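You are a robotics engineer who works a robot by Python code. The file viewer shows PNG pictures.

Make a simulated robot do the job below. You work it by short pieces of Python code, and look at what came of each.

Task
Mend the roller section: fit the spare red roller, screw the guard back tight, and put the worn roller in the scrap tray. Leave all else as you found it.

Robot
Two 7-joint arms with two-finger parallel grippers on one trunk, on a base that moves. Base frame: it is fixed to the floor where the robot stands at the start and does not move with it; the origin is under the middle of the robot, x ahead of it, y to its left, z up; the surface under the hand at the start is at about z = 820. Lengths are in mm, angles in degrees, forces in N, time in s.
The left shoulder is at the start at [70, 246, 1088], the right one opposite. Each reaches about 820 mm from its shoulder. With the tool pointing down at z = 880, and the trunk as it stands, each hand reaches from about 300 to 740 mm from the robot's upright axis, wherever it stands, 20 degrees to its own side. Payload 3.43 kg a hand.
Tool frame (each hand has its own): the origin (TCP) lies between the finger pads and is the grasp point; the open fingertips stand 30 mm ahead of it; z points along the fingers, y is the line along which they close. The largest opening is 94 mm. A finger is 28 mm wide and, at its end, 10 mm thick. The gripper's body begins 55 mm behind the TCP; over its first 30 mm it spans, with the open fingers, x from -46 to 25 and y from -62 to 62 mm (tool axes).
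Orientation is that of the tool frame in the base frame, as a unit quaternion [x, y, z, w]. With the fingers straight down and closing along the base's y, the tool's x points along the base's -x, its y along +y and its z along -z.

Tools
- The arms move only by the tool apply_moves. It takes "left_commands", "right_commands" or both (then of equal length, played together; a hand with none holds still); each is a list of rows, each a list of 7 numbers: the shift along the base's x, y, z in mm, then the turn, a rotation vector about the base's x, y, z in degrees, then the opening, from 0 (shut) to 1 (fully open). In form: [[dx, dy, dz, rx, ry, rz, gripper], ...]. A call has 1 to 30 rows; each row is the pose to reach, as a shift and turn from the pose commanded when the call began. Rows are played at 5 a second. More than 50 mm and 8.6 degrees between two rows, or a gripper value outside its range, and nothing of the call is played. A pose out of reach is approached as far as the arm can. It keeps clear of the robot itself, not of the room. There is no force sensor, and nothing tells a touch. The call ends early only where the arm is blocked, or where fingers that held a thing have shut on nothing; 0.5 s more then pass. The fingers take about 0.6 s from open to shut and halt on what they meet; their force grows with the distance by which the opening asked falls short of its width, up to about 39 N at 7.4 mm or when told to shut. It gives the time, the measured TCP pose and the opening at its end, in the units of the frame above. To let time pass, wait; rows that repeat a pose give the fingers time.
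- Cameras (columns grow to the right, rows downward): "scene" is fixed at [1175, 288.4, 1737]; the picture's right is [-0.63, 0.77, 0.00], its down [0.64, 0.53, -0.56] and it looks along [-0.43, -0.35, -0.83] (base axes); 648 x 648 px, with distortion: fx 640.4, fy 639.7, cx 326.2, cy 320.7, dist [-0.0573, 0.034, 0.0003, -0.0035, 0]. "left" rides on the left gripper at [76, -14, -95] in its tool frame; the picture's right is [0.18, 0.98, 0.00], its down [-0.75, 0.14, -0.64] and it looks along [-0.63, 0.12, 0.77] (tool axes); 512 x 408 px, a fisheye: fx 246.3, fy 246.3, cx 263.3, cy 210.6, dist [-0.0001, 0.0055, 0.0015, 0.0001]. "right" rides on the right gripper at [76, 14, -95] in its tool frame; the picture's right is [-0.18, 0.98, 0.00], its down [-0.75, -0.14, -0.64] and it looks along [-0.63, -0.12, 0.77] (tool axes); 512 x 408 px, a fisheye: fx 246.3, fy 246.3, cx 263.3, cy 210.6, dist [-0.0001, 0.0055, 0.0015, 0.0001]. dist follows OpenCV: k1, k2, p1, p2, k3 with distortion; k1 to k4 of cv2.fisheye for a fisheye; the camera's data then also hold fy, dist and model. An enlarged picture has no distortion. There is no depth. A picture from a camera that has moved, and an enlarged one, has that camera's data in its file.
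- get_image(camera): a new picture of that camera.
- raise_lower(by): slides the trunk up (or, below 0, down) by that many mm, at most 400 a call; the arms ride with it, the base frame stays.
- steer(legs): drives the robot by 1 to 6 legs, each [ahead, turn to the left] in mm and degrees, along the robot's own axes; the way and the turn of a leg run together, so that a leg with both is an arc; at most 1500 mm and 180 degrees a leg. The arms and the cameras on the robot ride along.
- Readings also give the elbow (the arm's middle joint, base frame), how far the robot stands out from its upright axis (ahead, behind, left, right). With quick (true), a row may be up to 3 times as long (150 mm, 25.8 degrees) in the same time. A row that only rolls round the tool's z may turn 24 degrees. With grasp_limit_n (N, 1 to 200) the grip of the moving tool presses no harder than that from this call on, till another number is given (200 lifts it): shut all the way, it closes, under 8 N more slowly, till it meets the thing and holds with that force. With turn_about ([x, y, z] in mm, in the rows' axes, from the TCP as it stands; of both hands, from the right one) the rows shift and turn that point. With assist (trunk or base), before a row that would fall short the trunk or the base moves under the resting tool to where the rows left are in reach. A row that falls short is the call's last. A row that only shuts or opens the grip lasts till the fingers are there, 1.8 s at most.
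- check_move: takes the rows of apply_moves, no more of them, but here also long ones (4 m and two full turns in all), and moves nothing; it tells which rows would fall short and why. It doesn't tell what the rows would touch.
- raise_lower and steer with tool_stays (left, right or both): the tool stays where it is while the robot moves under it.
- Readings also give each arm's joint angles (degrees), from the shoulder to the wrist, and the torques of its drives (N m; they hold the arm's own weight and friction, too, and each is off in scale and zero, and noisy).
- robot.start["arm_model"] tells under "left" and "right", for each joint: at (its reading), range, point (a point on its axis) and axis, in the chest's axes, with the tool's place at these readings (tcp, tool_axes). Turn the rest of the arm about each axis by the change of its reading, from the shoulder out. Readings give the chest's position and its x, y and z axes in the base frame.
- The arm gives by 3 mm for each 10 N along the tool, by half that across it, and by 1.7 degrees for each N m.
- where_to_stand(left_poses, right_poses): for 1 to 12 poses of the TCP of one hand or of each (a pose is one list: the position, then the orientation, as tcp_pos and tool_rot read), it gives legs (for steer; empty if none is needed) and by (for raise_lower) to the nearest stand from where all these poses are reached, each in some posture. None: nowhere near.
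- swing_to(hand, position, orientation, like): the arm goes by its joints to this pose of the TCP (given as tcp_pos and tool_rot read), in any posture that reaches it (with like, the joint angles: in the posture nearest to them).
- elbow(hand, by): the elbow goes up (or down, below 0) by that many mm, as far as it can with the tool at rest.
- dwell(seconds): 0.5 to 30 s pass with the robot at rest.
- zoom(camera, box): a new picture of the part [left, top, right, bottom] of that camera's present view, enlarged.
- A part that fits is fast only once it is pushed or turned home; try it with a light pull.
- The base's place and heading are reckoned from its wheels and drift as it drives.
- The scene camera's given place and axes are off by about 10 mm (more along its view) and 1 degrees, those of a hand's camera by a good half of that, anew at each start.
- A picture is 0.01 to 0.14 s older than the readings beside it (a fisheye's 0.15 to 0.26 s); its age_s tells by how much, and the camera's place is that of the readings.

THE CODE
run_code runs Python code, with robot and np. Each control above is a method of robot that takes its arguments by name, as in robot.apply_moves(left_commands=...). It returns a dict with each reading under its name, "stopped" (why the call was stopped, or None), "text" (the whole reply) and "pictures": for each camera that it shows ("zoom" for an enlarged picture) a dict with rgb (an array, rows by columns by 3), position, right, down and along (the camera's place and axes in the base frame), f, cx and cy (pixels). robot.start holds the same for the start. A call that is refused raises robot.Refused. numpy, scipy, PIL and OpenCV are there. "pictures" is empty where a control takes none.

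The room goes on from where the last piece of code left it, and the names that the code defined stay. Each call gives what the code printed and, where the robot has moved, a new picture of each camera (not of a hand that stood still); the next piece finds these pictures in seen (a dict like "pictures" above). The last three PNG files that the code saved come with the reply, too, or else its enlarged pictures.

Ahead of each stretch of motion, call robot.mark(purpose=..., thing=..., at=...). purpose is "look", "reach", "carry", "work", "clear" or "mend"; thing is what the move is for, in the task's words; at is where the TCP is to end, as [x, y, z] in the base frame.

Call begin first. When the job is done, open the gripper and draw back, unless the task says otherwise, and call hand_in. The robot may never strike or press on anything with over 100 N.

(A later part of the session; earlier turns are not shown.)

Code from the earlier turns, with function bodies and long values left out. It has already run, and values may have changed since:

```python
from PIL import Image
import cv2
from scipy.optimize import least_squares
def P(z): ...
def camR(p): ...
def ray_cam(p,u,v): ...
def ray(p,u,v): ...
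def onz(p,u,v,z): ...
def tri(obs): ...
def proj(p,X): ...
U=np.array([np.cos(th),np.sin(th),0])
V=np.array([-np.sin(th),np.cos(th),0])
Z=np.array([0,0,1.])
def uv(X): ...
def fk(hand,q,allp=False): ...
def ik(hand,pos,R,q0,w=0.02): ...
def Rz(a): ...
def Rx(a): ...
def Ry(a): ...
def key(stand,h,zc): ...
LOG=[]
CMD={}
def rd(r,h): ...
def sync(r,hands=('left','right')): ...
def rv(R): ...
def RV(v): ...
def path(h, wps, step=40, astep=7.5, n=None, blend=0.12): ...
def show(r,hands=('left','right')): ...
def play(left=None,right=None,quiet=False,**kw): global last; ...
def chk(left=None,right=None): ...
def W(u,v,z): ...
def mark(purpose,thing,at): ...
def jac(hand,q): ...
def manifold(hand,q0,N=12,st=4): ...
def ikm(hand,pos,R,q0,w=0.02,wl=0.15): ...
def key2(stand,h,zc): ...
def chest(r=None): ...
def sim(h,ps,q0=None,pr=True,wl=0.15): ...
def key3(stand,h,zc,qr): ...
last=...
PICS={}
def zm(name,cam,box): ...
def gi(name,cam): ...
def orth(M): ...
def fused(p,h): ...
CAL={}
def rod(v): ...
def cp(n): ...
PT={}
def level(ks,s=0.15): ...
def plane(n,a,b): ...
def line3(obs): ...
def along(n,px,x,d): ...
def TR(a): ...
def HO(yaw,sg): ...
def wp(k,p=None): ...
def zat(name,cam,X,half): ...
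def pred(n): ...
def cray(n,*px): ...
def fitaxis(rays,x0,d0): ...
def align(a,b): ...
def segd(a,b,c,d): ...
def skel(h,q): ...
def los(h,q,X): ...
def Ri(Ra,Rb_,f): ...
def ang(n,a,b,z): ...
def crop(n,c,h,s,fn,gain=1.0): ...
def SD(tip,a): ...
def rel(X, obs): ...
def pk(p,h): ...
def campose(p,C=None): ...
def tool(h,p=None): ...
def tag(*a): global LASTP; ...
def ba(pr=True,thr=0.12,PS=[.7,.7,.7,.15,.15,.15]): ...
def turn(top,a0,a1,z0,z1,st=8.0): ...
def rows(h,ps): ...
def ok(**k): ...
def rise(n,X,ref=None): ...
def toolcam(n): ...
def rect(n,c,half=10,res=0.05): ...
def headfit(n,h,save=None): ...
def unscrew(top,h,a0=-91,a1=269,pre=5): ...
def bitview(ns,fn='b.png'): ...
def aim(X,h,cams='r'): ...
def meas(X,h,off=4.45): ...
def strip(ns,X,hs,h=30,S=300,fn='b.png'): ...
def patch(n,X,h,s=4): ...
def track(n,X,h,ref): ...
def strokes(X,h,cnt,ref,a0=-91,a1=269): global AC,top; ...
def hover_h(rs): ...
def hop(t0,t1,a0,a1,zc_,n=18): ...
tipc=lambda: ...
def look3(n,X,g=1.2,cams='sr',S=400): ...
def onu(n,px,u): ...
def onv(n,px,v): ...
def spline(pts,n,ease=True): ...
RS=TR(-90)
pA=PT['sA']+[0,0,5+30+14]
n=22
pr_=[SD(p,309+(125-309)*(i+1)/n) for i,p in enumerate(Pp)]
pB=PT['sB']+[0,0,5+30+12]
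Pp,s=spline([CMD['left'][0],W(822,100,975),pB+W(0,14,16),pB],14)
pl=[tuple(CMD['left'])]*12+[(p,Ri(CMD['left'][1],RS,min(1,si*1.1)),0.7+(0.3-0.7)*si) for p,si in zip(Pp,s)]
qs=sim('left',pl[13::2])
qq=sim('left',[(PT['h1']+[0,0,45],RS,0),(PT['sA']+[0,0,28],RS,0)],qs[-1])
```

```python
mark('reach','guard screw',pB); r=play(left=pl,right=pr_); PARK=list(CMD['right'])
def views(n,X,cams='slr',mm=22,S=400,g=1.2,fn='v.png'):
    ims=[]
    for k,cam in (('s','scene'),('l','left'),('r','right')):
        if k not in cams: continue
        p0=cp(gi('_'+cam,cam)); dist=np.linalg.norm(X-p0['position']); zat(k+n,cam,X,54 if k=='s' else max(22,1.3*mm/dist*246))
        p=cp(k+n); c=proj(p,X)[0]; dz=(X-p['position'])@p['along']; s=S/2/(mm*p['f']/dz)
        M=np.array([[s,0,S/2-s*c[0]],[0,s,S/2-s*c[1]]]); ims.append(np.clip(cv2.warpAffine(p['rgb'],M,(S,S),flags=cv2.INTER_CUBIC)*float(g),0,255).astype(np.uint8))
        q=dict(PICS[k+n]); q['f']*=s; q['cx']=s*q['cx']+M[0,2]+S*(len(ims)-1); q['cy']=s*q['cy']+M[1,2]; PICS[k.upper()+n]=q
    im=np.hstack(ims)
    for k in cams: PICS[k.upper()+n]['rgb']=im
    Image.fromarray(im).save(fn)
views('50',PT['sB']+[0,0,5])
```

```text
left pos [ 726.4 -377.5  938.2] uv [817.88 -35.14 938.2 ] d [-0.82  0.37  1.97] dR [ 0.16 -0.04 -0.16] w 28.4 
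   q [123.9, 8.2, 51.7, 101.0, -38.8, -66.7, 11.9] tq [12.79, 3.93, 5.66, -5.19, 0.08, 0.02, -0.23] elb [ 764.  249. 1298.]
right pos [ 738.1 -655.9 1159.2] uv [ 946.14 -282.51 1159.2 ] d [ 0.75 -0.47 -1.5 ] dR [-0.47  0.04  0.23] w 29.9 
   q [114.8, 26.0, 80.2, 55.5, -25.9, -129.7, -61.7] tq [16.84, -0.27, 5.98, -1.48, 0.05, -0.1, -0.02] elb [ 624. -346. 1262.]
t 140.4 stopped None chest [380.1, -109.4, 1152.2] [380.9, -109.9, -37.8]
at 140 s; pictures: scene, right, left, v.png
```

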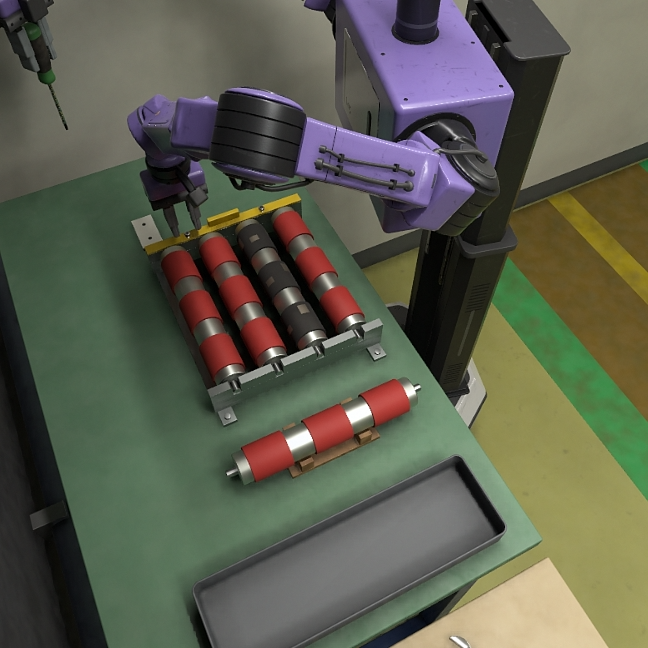

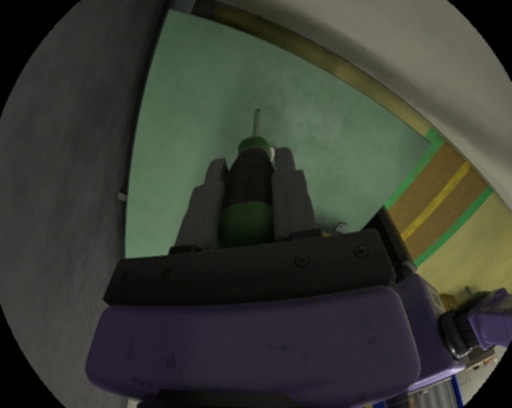

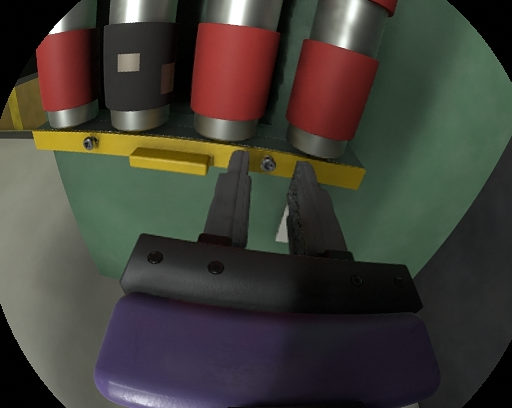

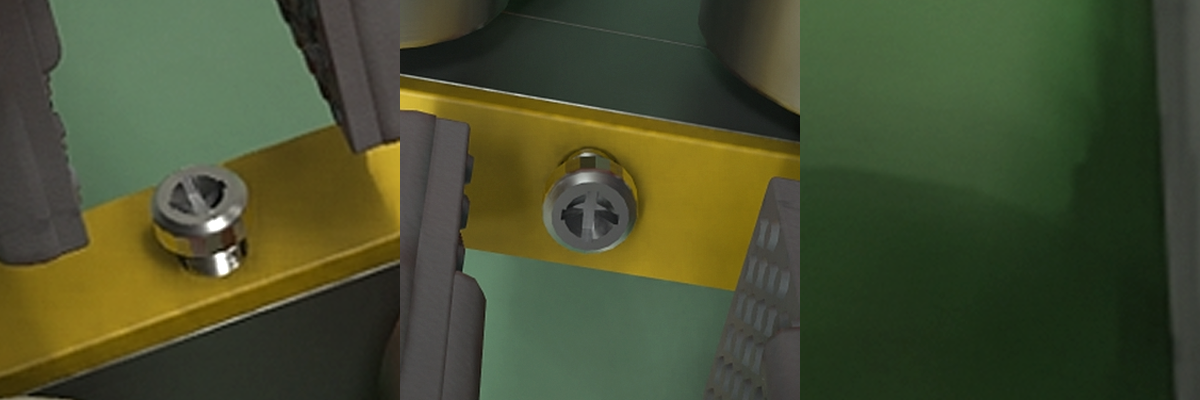

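```python
def mont(n,cam,ks,mm=8,S=200,g=1.3,fn='m.png',extra={}):
    ims=[]; p0=cp(gi('_'+cam,cam)); MON[n]=[]
    for k in ks:
        X=extra[k] if k in extra else wp(k); nm=n+k; c=proj(p0,X)[0]; hf=54 if cam=='scene' else 20; H,Wd=p0['rgb'].shape[:2]; c=np.clip(c,hf,[Wd-hf,H-hf]); zm(nm,cam,[c[0]-hf,c[1]-hf,c[0]+hf,c[1]+hf])
        p=cp(nm); c=proj(p,X)[0]; dz=(X-p['position'])@p['along']; s=S/2/(mm*p['f']/dz)
        M=np.array([[s,0,S/2-s*c[0]],[0,s,S/2-s*c[1]]]); im=np.clip(cv2.warpAffine(p['rgb'],M,(S,S),flags=cv2.INTER_CUBIC)*float(g),0,255).astype(np.uint8); im[:,0]=255; cv2.circle(im,(S//2,S//2),1,(255,0,255),-1); ims.append(im)
        q=dict(PICS[nm]); q['f']*=s; q['cx']=s*q['cx']+M[0,2]+S*(len(ims)-1); q['cy']=s*q['cy']+M[1,2]; PICS[nm]=q; MON[n].append((nm,k,X if k[1]!=':' else None))
    Image.fromarray(np.hstack(ims)).save(fn)
MON={}
def locate(h,obs,PS=(1.0,1.0,1.0,.3,.3,.8)):
    # obs: (pic, world point or hand point name, pixel)
    p0=PICS[obs[0][0]]; key=pk(p0,h)
    def f(e):
        C=dict(CAL); C[key]=e; res=[e/PS]
        for n,X,px in obs:
            p=PICS[n]; t,R=campose(p,C)
            if isinstance(X,str): th_,Rh=fused(p,h); X=th_+e[:3]+rod(e[3:])@Rh@PT[X]
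            c=(X-t)@R; d=np.linalg.norm(c); res.append((c/d-ray_cam(p,*px))*d/0.3)
        return np.concatenate(res)
    r=least_squares(f,np.zeros(6),loss='soft_l1',f_scale=2); CAL[key]=r.x; t,R=tool(h,p0)
    print('corr',r.x,'res mm',np.linalg.norm(r.fun[6:].reshape(-1,3),axis=1)*0.3); print('true-cmd uv',uv(t-CMD[h][0]),'rot uv',uv(rv(R@CMD[h][1].T)),'at tips',uv(t+R[:,2]*30-CMD[h][0]-CMD[h][1][:,2]*30)); return t,R
def mo(n,pxs): return [(nm,k if X is None else X,px) for (nm,k,X),px in zip(MON[n],pxs) if px]
mont('m50','left',['g_ni','g_no','g_fi','g_fo','sBu'],extra={'sBu':PT['sB']+5*Z}); mont('n50','scene',['L:b1','L:b2','L:b3','L:b4'],fn='n.png',g=2)
```

```text
at 140 s; pictures: m.png, n.png
```

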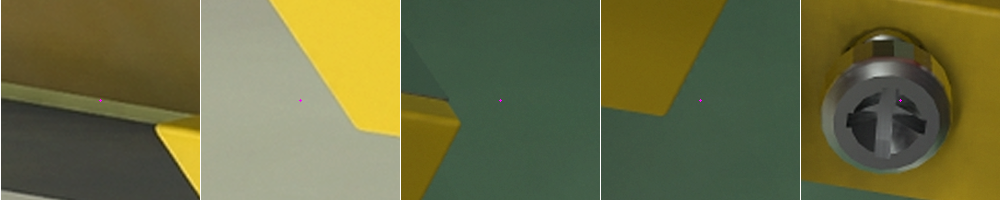

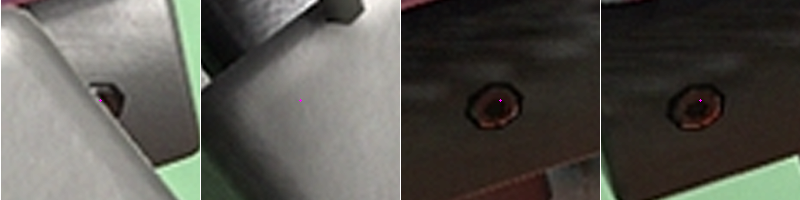

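```python
o1=mo('m50',[(155,125),(358,130),(461,124),(664,116),(886,118)]); o2=mo('n50',[(98,103),None,(495,106),(696,108)])
t,R=locate('left',o1); t,R=locate('left',o1+o2)
print(uv(t),R.T@(PT['sB']+5*Z-t))
for n in ('S50','L50'): print(n,proj(cp(n),[t+R@[13.4,14.2+.9,30],t+R@[13.4,-14.2-.9,30],PT['sB']+5*Z]))
```

```text
corr [ 1.9   2.59  2.48  0.2  -0.01  0.08] res mm [0.36 0.48 0.3  0.16 0.16]
true-cmd uv [-0.11  2.88  4.54] rot uv [ 0.35  0.08 -0.09] at tips [-0.16  3.07  4.54]
corr [1.99 2.55 2.39 0.17 0.04 0.06] res mm [0.35 0.49 0.3  0.18 0.21 0.05 0.07 0.1 ]
true-cmd uv [-0.01  2.88  4.45] rot uv [ 0.31  0.12 -0.1 ] at tips [-0.07  3.04  4.45]
[818.77 -32.25 940.68] [-3.13  0.12 46.43]
S50 [[ 89.83 244.49]
 [356.29 152.6 ]
 [200.   200.  ]]
L50 [[772.54 176.45]
 [469.05 124.  ]
 [588.31 214.23]]
at 140 s; pictures: none, as the robot has not moved
```

```python
pgB=CMD['left'][0]+(PT['sB']+5*Z-(t+R[:,2]*23.7)); print(uv(pgB))
mark('reach','guard screw',pgB)
r=play(left=path('left',[(pgB+[0,0,8],RS,0.24),(pgB,RS,0.22)],step=12)+[(pgB,RS,0.0)],grasp_limit_n=15)
views('51',PT['sB']+[0,0,5],cams='sl',fn='a.png',g=1.5)
if 7<r['left_gripper_width']<12:
    mark('carry','guard screw',pgB+[0,0,20]); r=play(left=[(pgB+[0,0,z],RS,0.0) for z in (2,6,12,17,20)])
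    views('52',PT['sB']+[0,0,12],cams='sl',g=1.5)
```

```text
[818.84 -38.14 913.48]
left pos [ 725.7 -382.8  915.3] uv [819.49 -40.24 915.3 ] d [-0.3  -2.18  1.82] dR [ 0.    0.   -0.16] w 9.9 
   q [121.6, 6.4, 50.2, 99.8, -41.0, -63.8, 11.6] tq [11.36, 3.64, 4.54, -4.36, -0.04, 0.24, -0.24] elb [ 769.  240. 1290.]
t 142.3 stopped None chest [381.4, -108.6, 1150.9] [380.9, -109.9, -37.8]
left pos [ 727.8 -379.5  934.2] uv [819.99 -36.36 934.2 ] d [1.8  1.12 0.72] dR [ 0.1   0.06 -0.16] w 9.9 
   q [123.0, 8.0, 51.7, 100.5, -39.7, -66.3, 12.1] tq [13.5, 4.89, 6.15, -4.89, 0.2, -0.11, -0.24] elb [ 764.  246. 1297.]
t 143.8 stopped None chest [380.2, -108.1, 1152.7] [380.9, -109.9, -37.8]
at 144 s; pictures: scene, left, a.png, v.png
```

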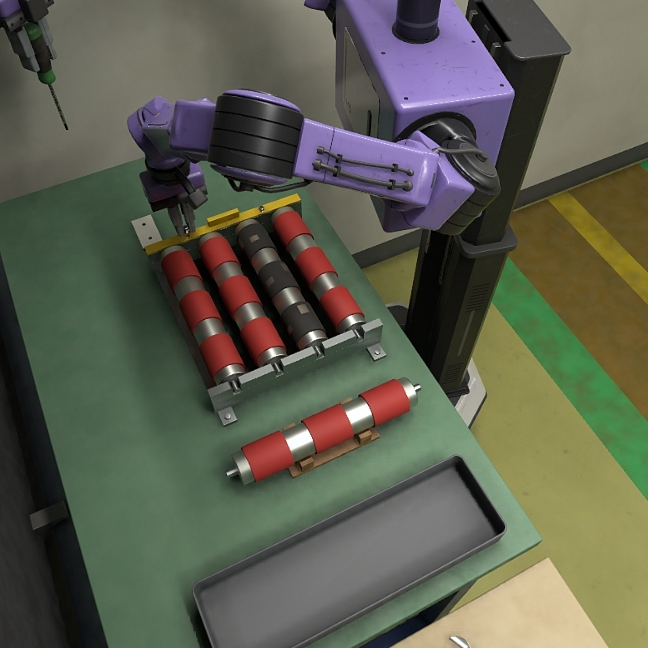

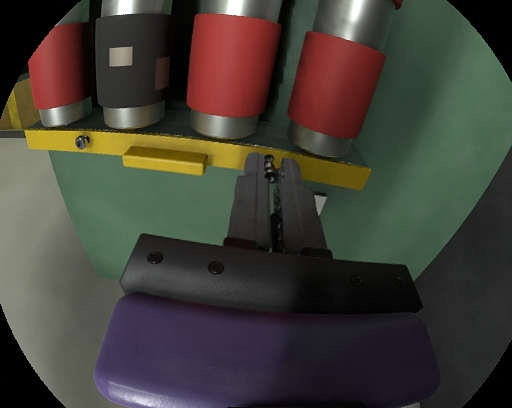

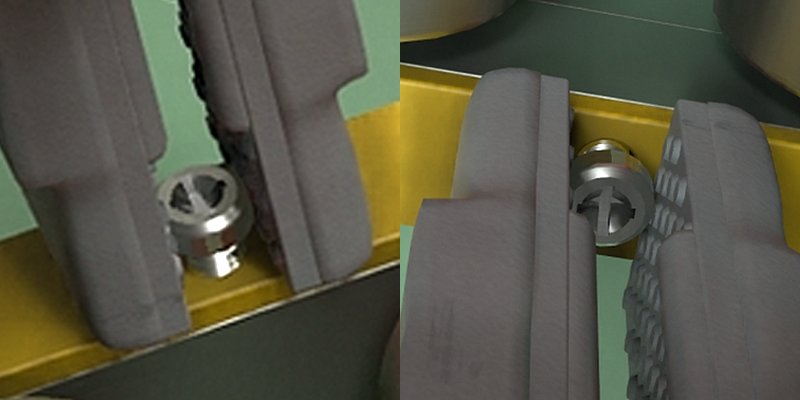

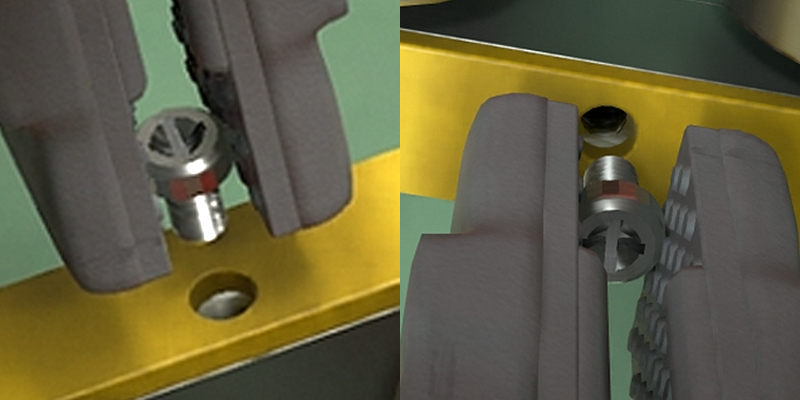

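```python
PT['hB']=np.r_[PT['sB'][:2],885.1]; PT['hA']=np.r_[PT['sA'][:2],885.1]
mont('m52','left',['g_ni','g_no','g_fi','g_fo','hB']); mont('n52','scene',['L:b3','L:b4','hB'],fn='n.png',g=2)
def intool(n,px,z):
    return onz(toolcam(n),*px,z)
print(intool('L52',(617,246),23.7),intool('L51',(609,209),23.7))
```

```text
[ 1.48  0.71 23.7 ] [ 1.71  0.62 23.7 ]
at 144 s; pictures: m.png, n.png
```

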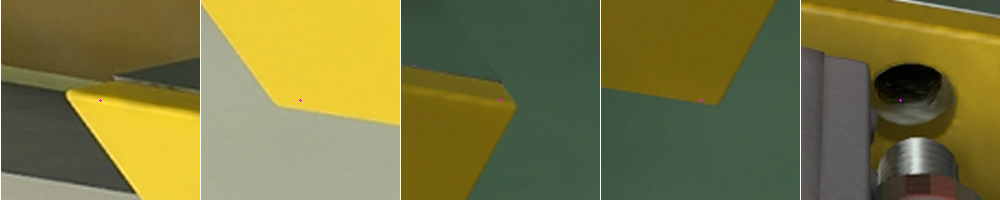

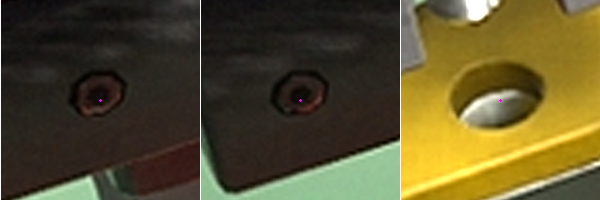

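```python
o1=mo('m52',[(66,95),(276,106),(517,106),(718,105),None]); o2=mo('n52',[(98,95),(299.5,94),None])
t,R=locate('left',o1+o2); print(uv(t))
X,e=tri([(cp('S52'),178,133),(cp('L52'),617,246)]); print('head',R.T@(X-t),e,uv(X))
X,e=tri([(cp('S52'),202,226),(cp('L52'),602,174)]); print('tip',R.T@(X-t),e,uv(X))
X,e=tri([(cp('n52hB'),497,95),(cp('m52hB'),914,102)]); print('hole',uv(X),e,uv(PT['hB']))
def overlay(ns,circ,fn='o.png'):
    im=PICS[ns[0]]['rgb'].copy(); an=np.linspace(0,2*np.pi,28)
    for n in ns:
        for c,ax,r_ in circ:
            a=np.cross(ax,[1,.3,0]); a/=np.linalg.norm(a); b=np.cross(ax,a)
            for q in proj(cp(n),c+r_*(np.cos(an)[:,None]*a+np.sin(an)[:,None]*b)): cv2.circle(im,(int(round(q[0])),int(round(q[1]))),1,(0,255,255),-1)
    Image.fromarray(im).save(fn)
def screwc(top_,ax,L=13.3): return [(top_,ax,4.3),(top_+ax*L,ax,2.8)]
overlay(['S52','L52'],screwc(t+R@intool('L52',(617,246),25),R[:,2]))
```

```text
corr [-0.83 -0.99 -1.75  0.52 -0.27 -0.06] res mm [0.35 0.28 0.35 0.15 0.21 0.19]
true-cmd uv [ 0.55  0.5  -1.02] rot uv [ 0.6  -0.03 -0.18] at tips [ 0.56  0.81 -1.02]
[819.39 -37.64 932.46]
head [ 4.8   0.02 17.98] [0.22 0.22] [819.44 -32.65 914.53]
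tip [ 2.87 -0.58 35.04] [0.65 0.65] [818.84 -34.4  897.46]
hole [819.12 -33.99 887.03] [0.05 0.05] [818.78 -35.13 885.1 ]
at 144 s; pictures: o.png
```

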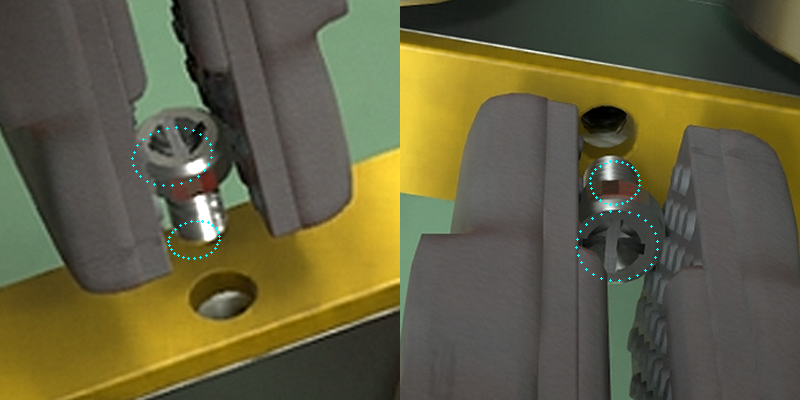

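```python
a=zm('t1','left',[200,110,380,220]); print(a['age_s']); a2=zm('t1s','scene',[130,170,238,278])
def settle(s=0.5):
    global last; last=robot.dwell(seconds=s); return last
r=settle(); show(r,['left'])
b=zm('t2','left',[200,110,380,220]); b2=zm('t2s','scene',[130,170,238,278])
Image.fromarray(np.hstack([np.dstack([a['rgb'][...,0],b['rgb'][...,0],b['rgb'][...,0]]),np.dstack([a2['rgb'][...,0],b2['rgb'][...,0],b2['rgb'][...,0]])[:512,68:580]])).save('o.png')
```

```text
0.247
left pos [ 727.8 -379.5  934.2] uv [819.99 -36.36 934.2 ] d [1.8  1.12 0.72] dR [ 0.1   0.06 -0.16] w 9.9 
   q [123.0, 8.0, 51.7, 100.5, -39.7, -66.3, 12.1] tq [12.99, 4.32, 5.83, -5.15, 0.13, 0.01, -0.19] elb [ 764.  246. 1297.]
t 144.3 stopped None chest [380.2, -108.1, 1152.7] [380.9, -109.9, -37.8]
at 144 s; pictures: scene, o.png
```

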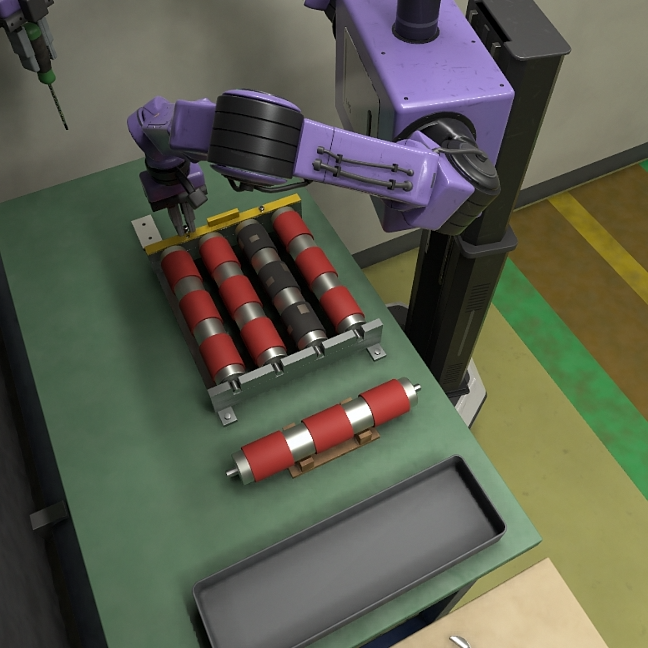

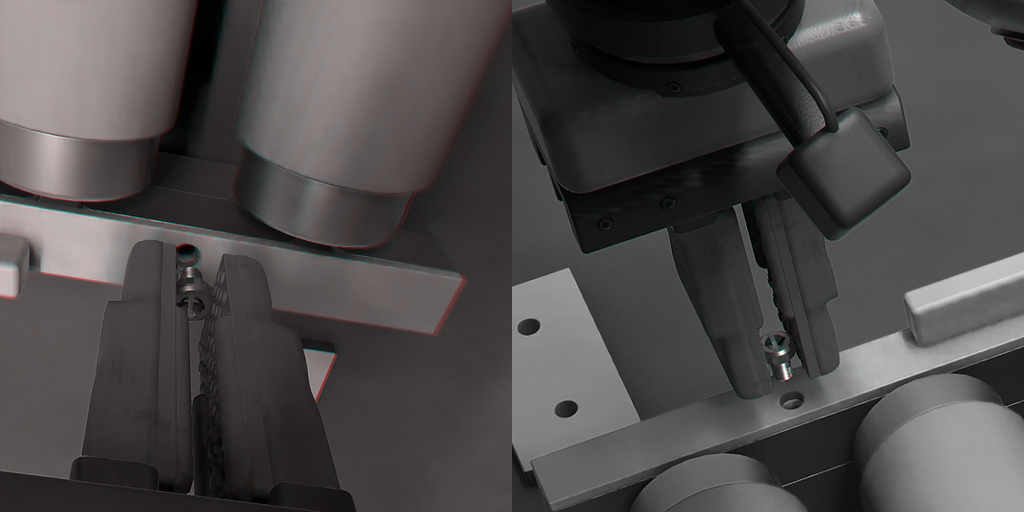

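```python
def logoff(h,t0,t1=1e9):
    D=[]
    for r_,c in LOG:
        if t0<=r_['t']<=t1:
            p,R=rd(r_,h); D.append(np.r_[uv(p-c[h][0]),uv(rv(R@c[h][1].T))])
    D=np.array(D); print(h,len(D),D.mean(0),D.std(0))
logoff('left',34); logoff('right',40)
mont('m53','left',['g_ni','g_no','g_fi','g_fo','hB']); mont('n53','scene',['L:b3','L:b4','g_fi','g_fo','g_ni','g_no'],fn='n.png',g=1.6); views('53',PT['sB']+[0,0,12],cams='sl',g=1.5)
```

```text
left 29 [ 0.79 -0.61  0.33  0.1  -0.15 -0.18] [0.58 0.58 0.56 0.05 0.08 0.05]
right 28 [-0.02  0.66 -0.42  0.11 -0.03 -0.03] [0.78 0.84 1.71 0.23 0.19 0.16]
at 144 s; pictures: m.png, n.png, v.png
```

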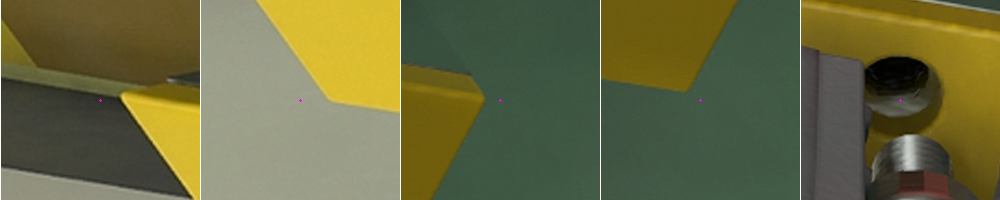

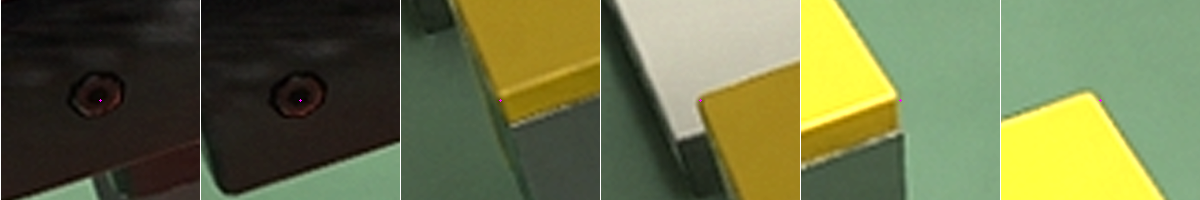

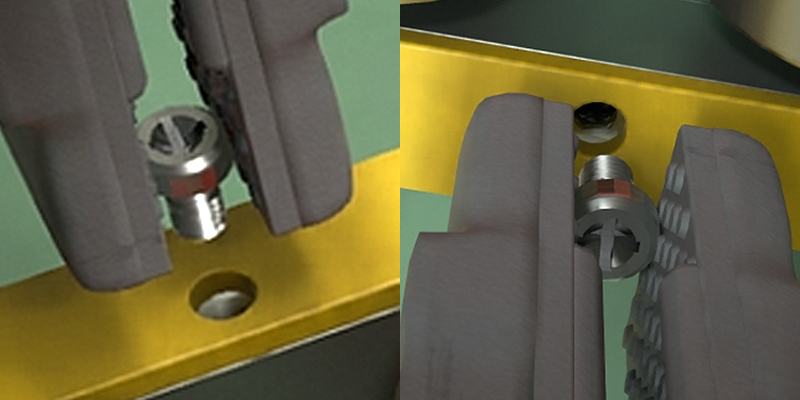

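```python
OFF={'left':np.r_[W(0.79,-0.61,0.33),W(0.1,-0.15,-0.18)],'right':np.r_[W(0,0.6,-0.8),W(0.11,-0.03,-0.03)]}
def fused(p,h):
    k='fused'+h
    if k not in p:
        t,R=p['rd'][h]; ob,Rb=p['chest']; f,Rf=fk(h,p['q'][h]); t,R=(0.6*t+0.4*(Rb@f+ob)),orth(R+Rb@Rf)
        tc,Rc=p['cmd'][h][0]+OFF[h][:3],rod(OFF[h][3:])@p['cmd'][h][1]
        if p['t']>144 and np.linalg.norm(tc-t)<3: t,R=0.75*tc+0.25*t,orth(R+Rc)
        p[k]=(t,R)
    return p[k]
o1=mo('m53',[(121,96),(330,102),(485,98),(688,93),(903,85.5)]); o2=mo('n53',[(97,94),(298,94)])
t,R=locate('left',o1+o2); print(uv(t),'fused',uv(fused(PICS['m53g_ni'],'left')[0]))
C2=[t+R@[13.4,5.85,30],t+R@[13.4,-5.85,30]]
print(proj(cp('S53'),C2),proj(cp('L53'),C2))
X,e=tri([(cp('S53'),178,131),(cp('L53'),613,243)]); print('head',R.T@(X-t),e,uv(X))
X,e=tri([(cp('S53'),202,224),(cp('L53'),599,172)]); print('tip',R.T@(X-t),e,uv(X))
hd=intool('L53',(613,243),21.5); print(hd,intool('L53',(599,174),35.5))
overlay(['S53','L53'],screwc(t+R@hd,R[:,2],14))
```

```text
corr [ 0.37  1.12  0.27  0.23 -0.06 -0.01] res mm [0.26 0.44 0.42 0.16 0.81 0.12 0.02]
true-cmd uv [0.67 1.15 0.7 ] rot uv [ 0.29 -0.03 -0.16] at tips [0.69 1.3  0.7 ]
[819.51 -36.99 934.18] fused [819.66 -38.16 933.91]
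[[172.3  272.71]
 [274.44 237.76]] [[682.01 124.22]
 [572.38 105.28]]
head [ 4.61  0.06 18.8 ] [0.02 0.02] [819.6  -32.28 915.41]
tip [ 2.72 -0.51 35.91] [0.41 0.41] [819.04 -34.1  898.29]
[ 2.98  0.45 21.5 ] [ 2.98 -0.85 35.5 ]
at 144 s; pictures: o.png
```

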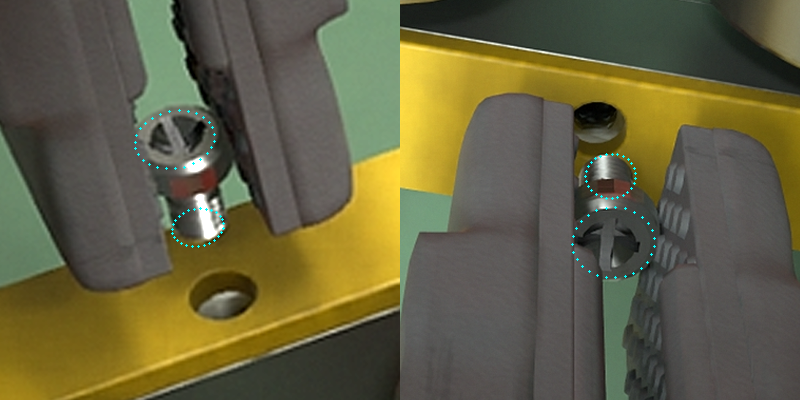

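```python
ST=np.array([2.9,-0.7,35.5]); EL=W(0.7,1.1,0.7)
tg=PT['h1']+[0,0,4]-RS@ST-EL
p0=CMD['left'][0]; Pp,s=spline([p0,p0+W(22,-50,2),tg+W(-4,10,22),tg],10)
pl=[(p,RS,0.0) for p in Pp]
if ok(left=pl):
    mark('carry','guard screw',tg); r=play(left=pl); settle()
    views('54',PT['h1']+[0,0,6],cams='sl',g=1.3); mont('m54','left',['b_nl','b_fl','h2','g_fi','g_fo','f_fr'],g=1.1)
```

```text
every row is in reach
left pos [ 728.  -517.   866.2] uv [ 878.29 -160.9   866.2 ] d [1.19 0.57 0.14] dR [-0.06  0.1  -0.16] w 9.9 
   q [99.9, -16.5, 51.4, 52.9, -32.9, -76.9, 2.4] tq [15.44, 2.91, 4.61, -5.4, 0.04, 0.03, -0.22] elb [ 754.  124. 1181.]
t 146.7 stopped None chest [380.2, -108.4, 1152.3] [380.9, -109.9, -37.8]
at 147 s; pictures: scene, left, v.png, m.png
```

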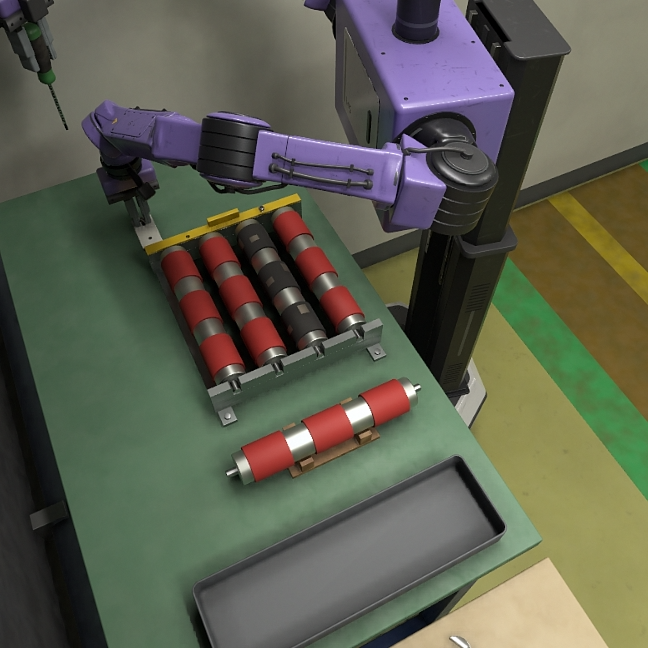

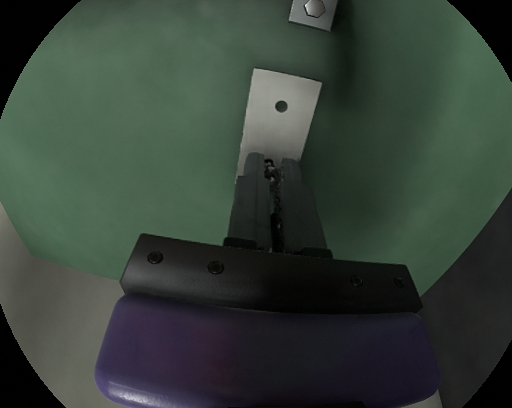

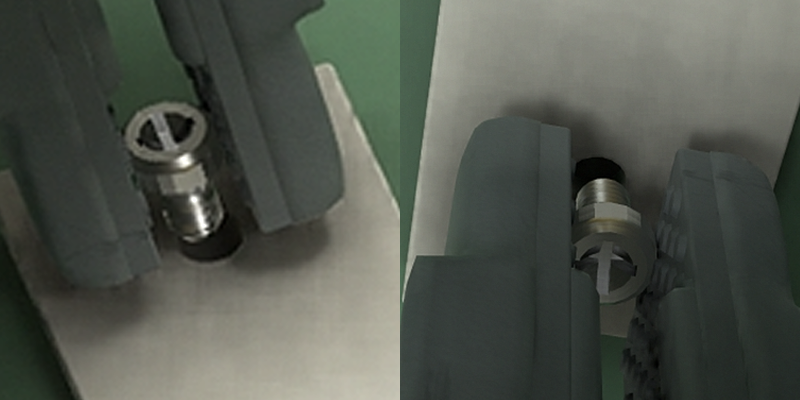

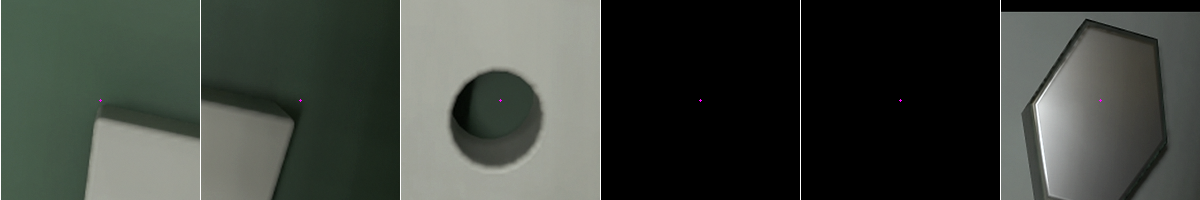

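```python
o1=mo('m54',[(97,116),(295,122),(496,121),None,None,(1101,120)])
PT['L:cp']=np.array([13.2,5.85,29.6]); PT['L:cm']=np.array([13.2,-5.85,29.6])
t,R=locate('left',o1+[('L54',PT['h1'],(598,184)),('S54','L:cp',(159,266)),('S54','L:cm',(263,232))])
print('hole in tool',R.T@(PT['h1']-t)-ST, 'pred',proj(cp('L54'),[PT['h1'],t+R@ST]),proj(cp('S54'),[PT['h1'],t+R@ST]))
e=rel(PT['h1'],[('S54',(211,240),(197,218),0),('L54',(598,184),(600,200),0)])
overlay(['S54','L54'],[(PT['h1'],Z,3.3),(t+R@ST,Z,2.7)])
```

```text
corr [ 0.86  0.92 -0.74 -0.01  0.04  0.34] res mm [0.07 0.16 0.24 0.1  0.47 0.2  0.21]
true-cmd uv [ 1.04  1.   -0.57] rot uv [ 0.02 -0.05  0.15] at tips [ 1.06  1.01 -0.57]
hole in tool [ 0.09 -0.36  2.73] pred [[594.08 185.3 ]
 [597.4  198.57]] [[212.75 237.63]
 [203.54 221.03]]
rel uvz [ 0.42 -0.2   3.46] res [0.26 0.26]
at 147 s; pictures: o.png
```

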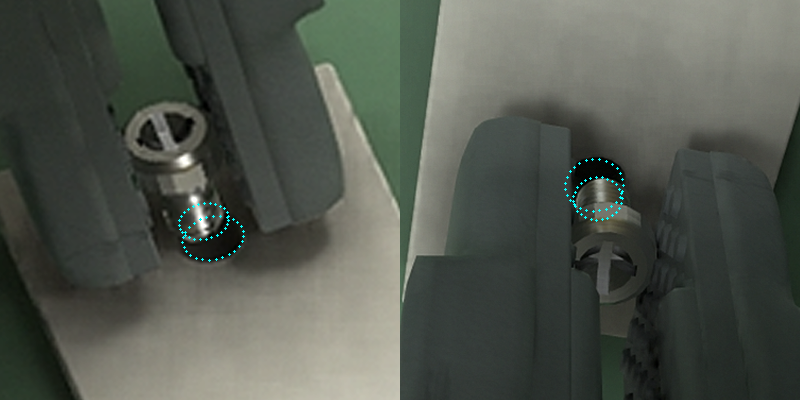

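```python
p0=CMD['left'][0]; ph1=p0+W(-0.4,0.1,-7.4)
mark('carry','guard screw',ph1); r=play(left=[(ph1+[0,0,z],RS,0.0) for z in (6,3.5,1.5,0)]); settle()
views('55',PT['h1']+[0,0,6],cams='sl',g=1.5)
```

```text
left pos [ 727.8 -517.1  859.1] uv [ 878.15 -161.07  859.1 ] d [1.31 0.21 0.44] dR [ 0.    0.   -0.16] w 9.9 
   q [99.3, -16.8, 50.9, 52.7, -33.4, -76.1, 2.3] tq [15.04, 3.48, 4.6, -5.27, 0.03, 0.08, -0.25] elb [ 753.  123. 1179.]
t 148.3 stopped None chest [380.2, -108.3, 1152.2] [380.9, -109.9, -37.8]
at 149 s; pictures: scene, left, v.png
```

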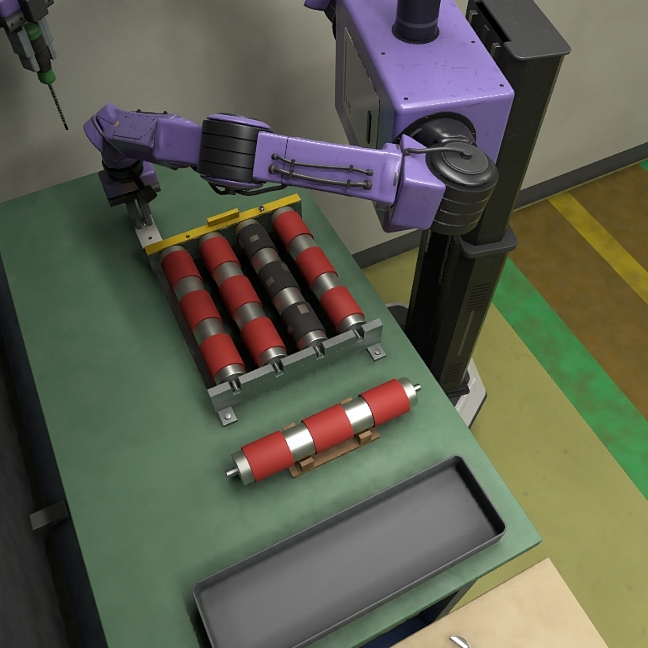

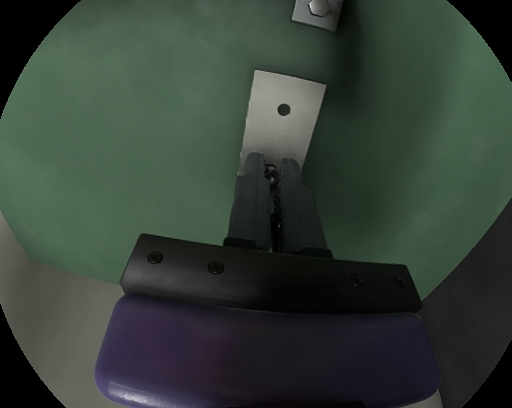

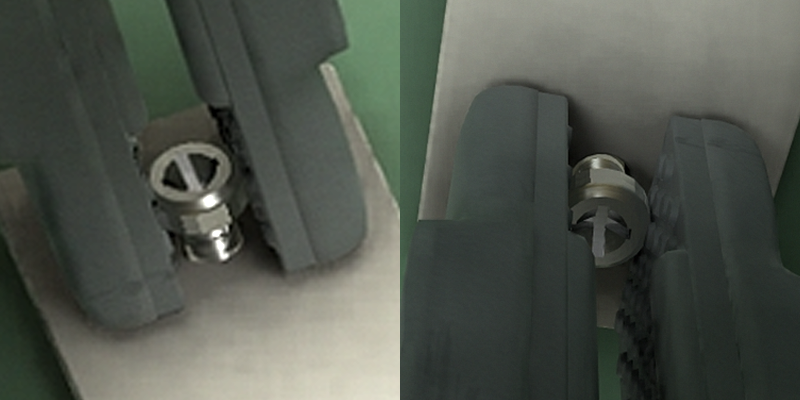

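```python
pA=PT['sA']+[0,0,5+30+8]-EL
Pp,s=spline([ph1,ph1+W(-8,4,30),W(770,-95,950),pA+W(8,-8,12),pA],12)
pl=[(ph1,RS,0.22)]+[(p,RS,0.25) for p in Pp]; qs=sim('left',pl[3::3]); print(los('left',qs[-1],PT['sA']))
if ok(left=pl):
    mark('reach','guard screw',pA); r=play(left=pl); settle()
    views('56b',PT['h1']+[0,0,3],cams='s',fn='a.png',S=300)
    views('56',PT['sA']+[0,0,5],cams='sl',g=1.3); mont('m56','left',['g_ni','g_no','g_fi','g_fo','hB','h2'],g=1.1)
```

```text
[ 859. -152.  903.] [ 99.  -8.  66.  64. -45. -86.  14.] 0.0 el [ 773.  159. 1186.]
[ 789. -107.  947.] [111.   3.  68.  91. -45. -83.  27.] 0.0 el [ 779.  211. 1244.]
[710. -63. 948.] [117.   7.  68. 112. -49. -76.  39.] 0.0 el [ 774.  238. 1272.]
[674. -37. 932.] [118.   9.  66. 121. -54. -72.  45.] 0.0 el [ 773.  244. 1277.]
[58, 61, 80, 10]
every row is in reach
left pos [ 596.  -318.4  933.5] uv [674.72 -36.69 933.5 ] d [ 0.81 -0.33  1.93] dR [-0.06  0.1  -0.16] w 23.7 
   q [133.8, 0.1, 57.3, 120.9, -42.8, -54.1, 31.1] tq [8.95, 6.07, 4.46, -4.72, 0.15, 0.02, -0.26] elb [ 723.  212. 1343.]
t 152.1 stopped None chest [380.3, -108.2, 1152.2] [380.9, -109.9, -37.8]
at 153 s; pictures: scene, left, a.png, v.png, m.png
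```

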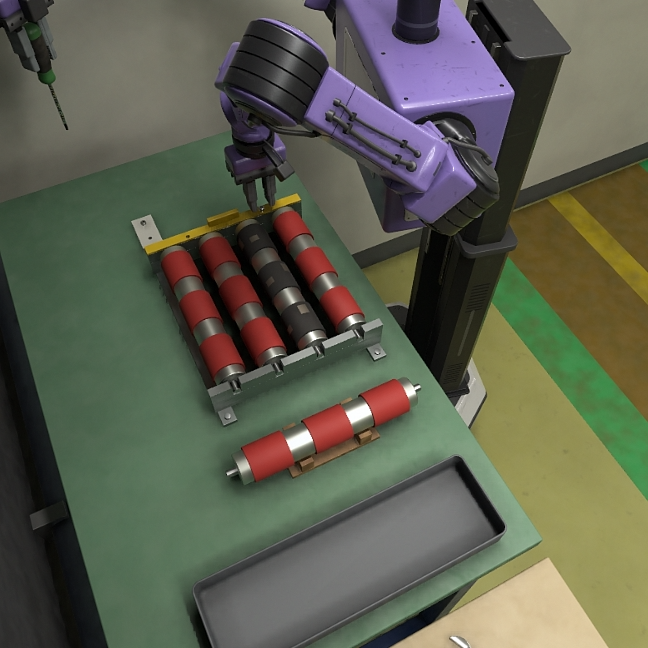

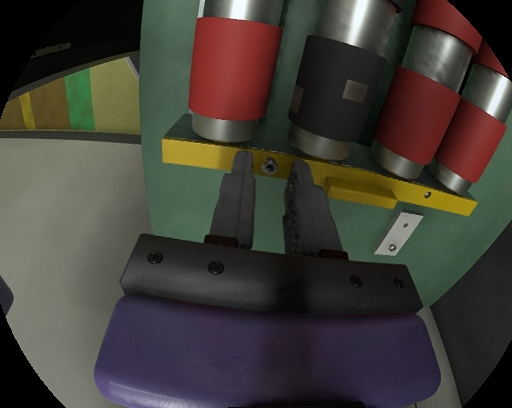

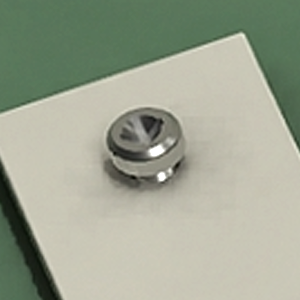

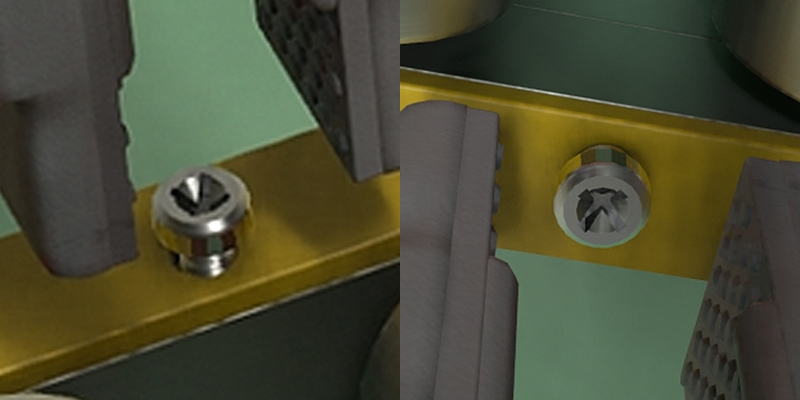

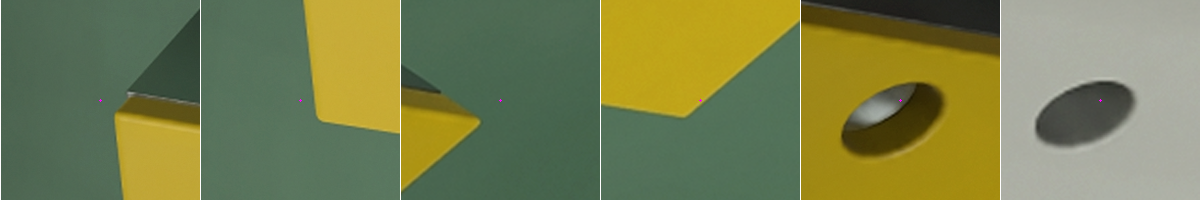

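```python
o1=mo('m56',[(114,113),(317,121),(482,122),(684,118),(893,119),(1085,114)])
t,R=locate('left',o1); hd=onz(cp('L56'),602,211,894.2); print(uv(hd),R.T@(hd-t))
pgA=CMD['left'][0]+((hd+PT['sA']+5*Z)/2-(t+R[:,2]*24.0)); print(uv(pgA))
mark('reach','guard screw',pgA)
r=play(left=path('left',[(pgA+[0,0,8],RS,0.24),(pgA,RS,0.22)],step=10)+[(pgA,RS,0.0)],grasp_limit_n=15)
views('57',PT['sA']+[0,0,5],cams='sl',fn='a.png',g=1.5)
if 7<r['left_gripper_width']<12:
    mark('carry','guard screw',pgA+[0,0,18]); r=play(left=[(pgA+[0,0,z],RS,0.0) for z in (2,6,12,18)])
    views('58',PT['sA']+[0,0,12],cams='sl',g=1.5)
```

```text
corr [-0.47  1.81 -0.03 -0.12 -0.09  0.22] res mm [0.27 0.48 0.14 0.13 0.04 0.25]
true-cmd uv [-0.61  1.13  0.52] rot uv [-0.01 -0.18  0.03] at tips [-0.51  1.12  0.52]
[673.94 -35.56 894.2 ] [ 0.04  0.58 37.89]
[674.77 -36.72 917.71]
left pos [ 596.9 -317.2  916.9] uv [675.03 -35.22 916.9 ] d [ 0.87  1.25 -0.81] dR [ 0.1   0.06 -0.22] w 9.7 
   q [132.5, -1.4, 55.6, 120.4, -44.8, -51.9, 30.9] tq [9.18, 5.91, 4.1, -5.19, -0.03, 0.02, -0.18] elb [ 728.  208. 1335.]
t 154.7 stopped None chest [380.1, -108.1, 1152.2] [380.9, -109.9, -37.8]
left pos [ 595.2 -319.4  935.4] uv [674.42 -37.93 935.4 ] d [-0.83 -0.95 -0.31] dR [ 0.1   0.06 -0.22] w 9.7 
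   q [134.3, 0.2, 57.4, 120.7, -41.7, -54.4, 30.2] tq [9.68, 6.95, 4.93, -4.51, 0.21, -0.11, -0.2] elb [ 723.  216. 1344.]
t 156.0 stopped None chest [380.2, -108.1, 1152.2] [380.9, -109.9, -37.8]
at 156 s; pictures: scene, left, a.png, v.png
```

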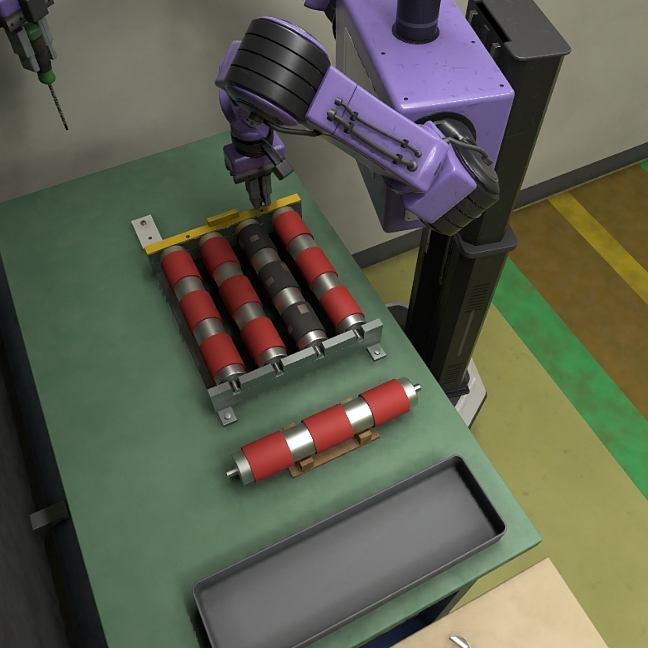

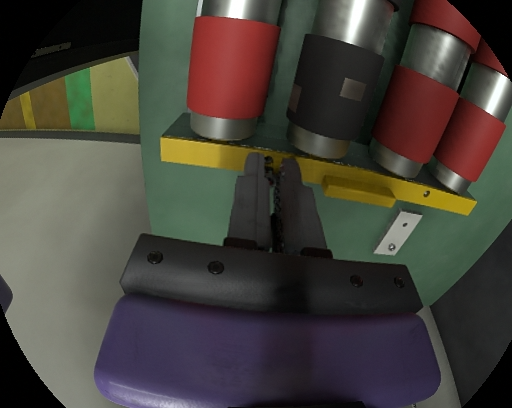

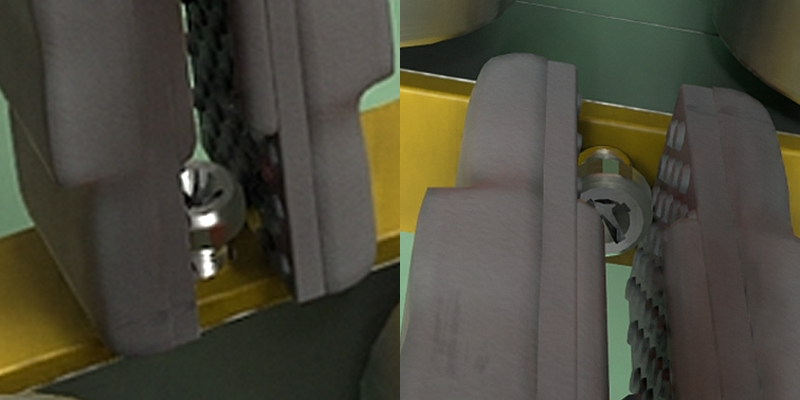

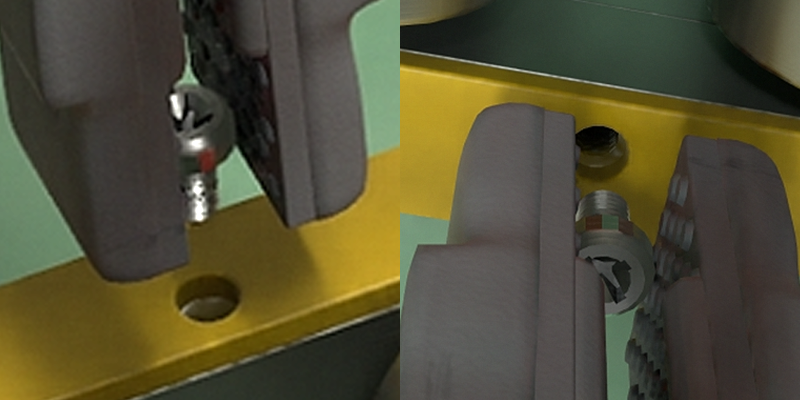

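```python
print(intool('L58',(611,277),24)); ST=intool('L58',(602,211),38); print(ST)
EB=W(1.05,1.0,-0.55)
tg=PT['h2']+[0,0,3]-RS@ST-EB
p0=CMD['left'][0]; Pp,s=spline([p0,p0+W(28,-38,6),W(820,-112,915),tg+W(-8,0,16),tg],12)
pl=[(p,RS,0.0) for p in Pp]
for p in Pp: print(uv(p+RS@ST).round(),end='')
if ok(left=pl):
    mark('carry','guard screw',tg); r=play(left=pl); settle()
    views('59',PT['h2']+[0,0,6],cams='sl',g=1.3); mont('m59','left',['b_nl','b_fl','g_fi','g_fo','f_fr'],g=1.1)
```

```text
[-1.22  0.92 24.  ]
[-1.59  0.23 38.  ]
[681. -48. 900.][690. -61. 902.][703. -76. 904.][720. -89. 902.][744. -98. 898.][ 771. -105.  892.][ 799. -110.  884.][ 824. -114.  876.][ 846. -117.  865.][ 863. -119.  853.][ 872. -119.  841.][ 876. -119.  831.]every row is in reach
left pos [ 742.3 -477.5  868.2] uv [ 874.55 -119.05  868.2 ] d [-2.08 -1.   -0.61] dR [ 0.19  0.12 -0.16] w 9.7 
   q [105.3, -8.0, 50.9, 67.9, -36.5, -71.3, 3.8] tq [15.79, 4.24, 5.24, -5.12, 0.07, 0.02, -0.19] elb [ 770.  160. 1210.]
t 158.9 stopped None chest [380.6, -109.3, 1152.7] [380.9, -109.9, -37.8]
at 159 s; pictures: scene, left, v.png, m.png
```

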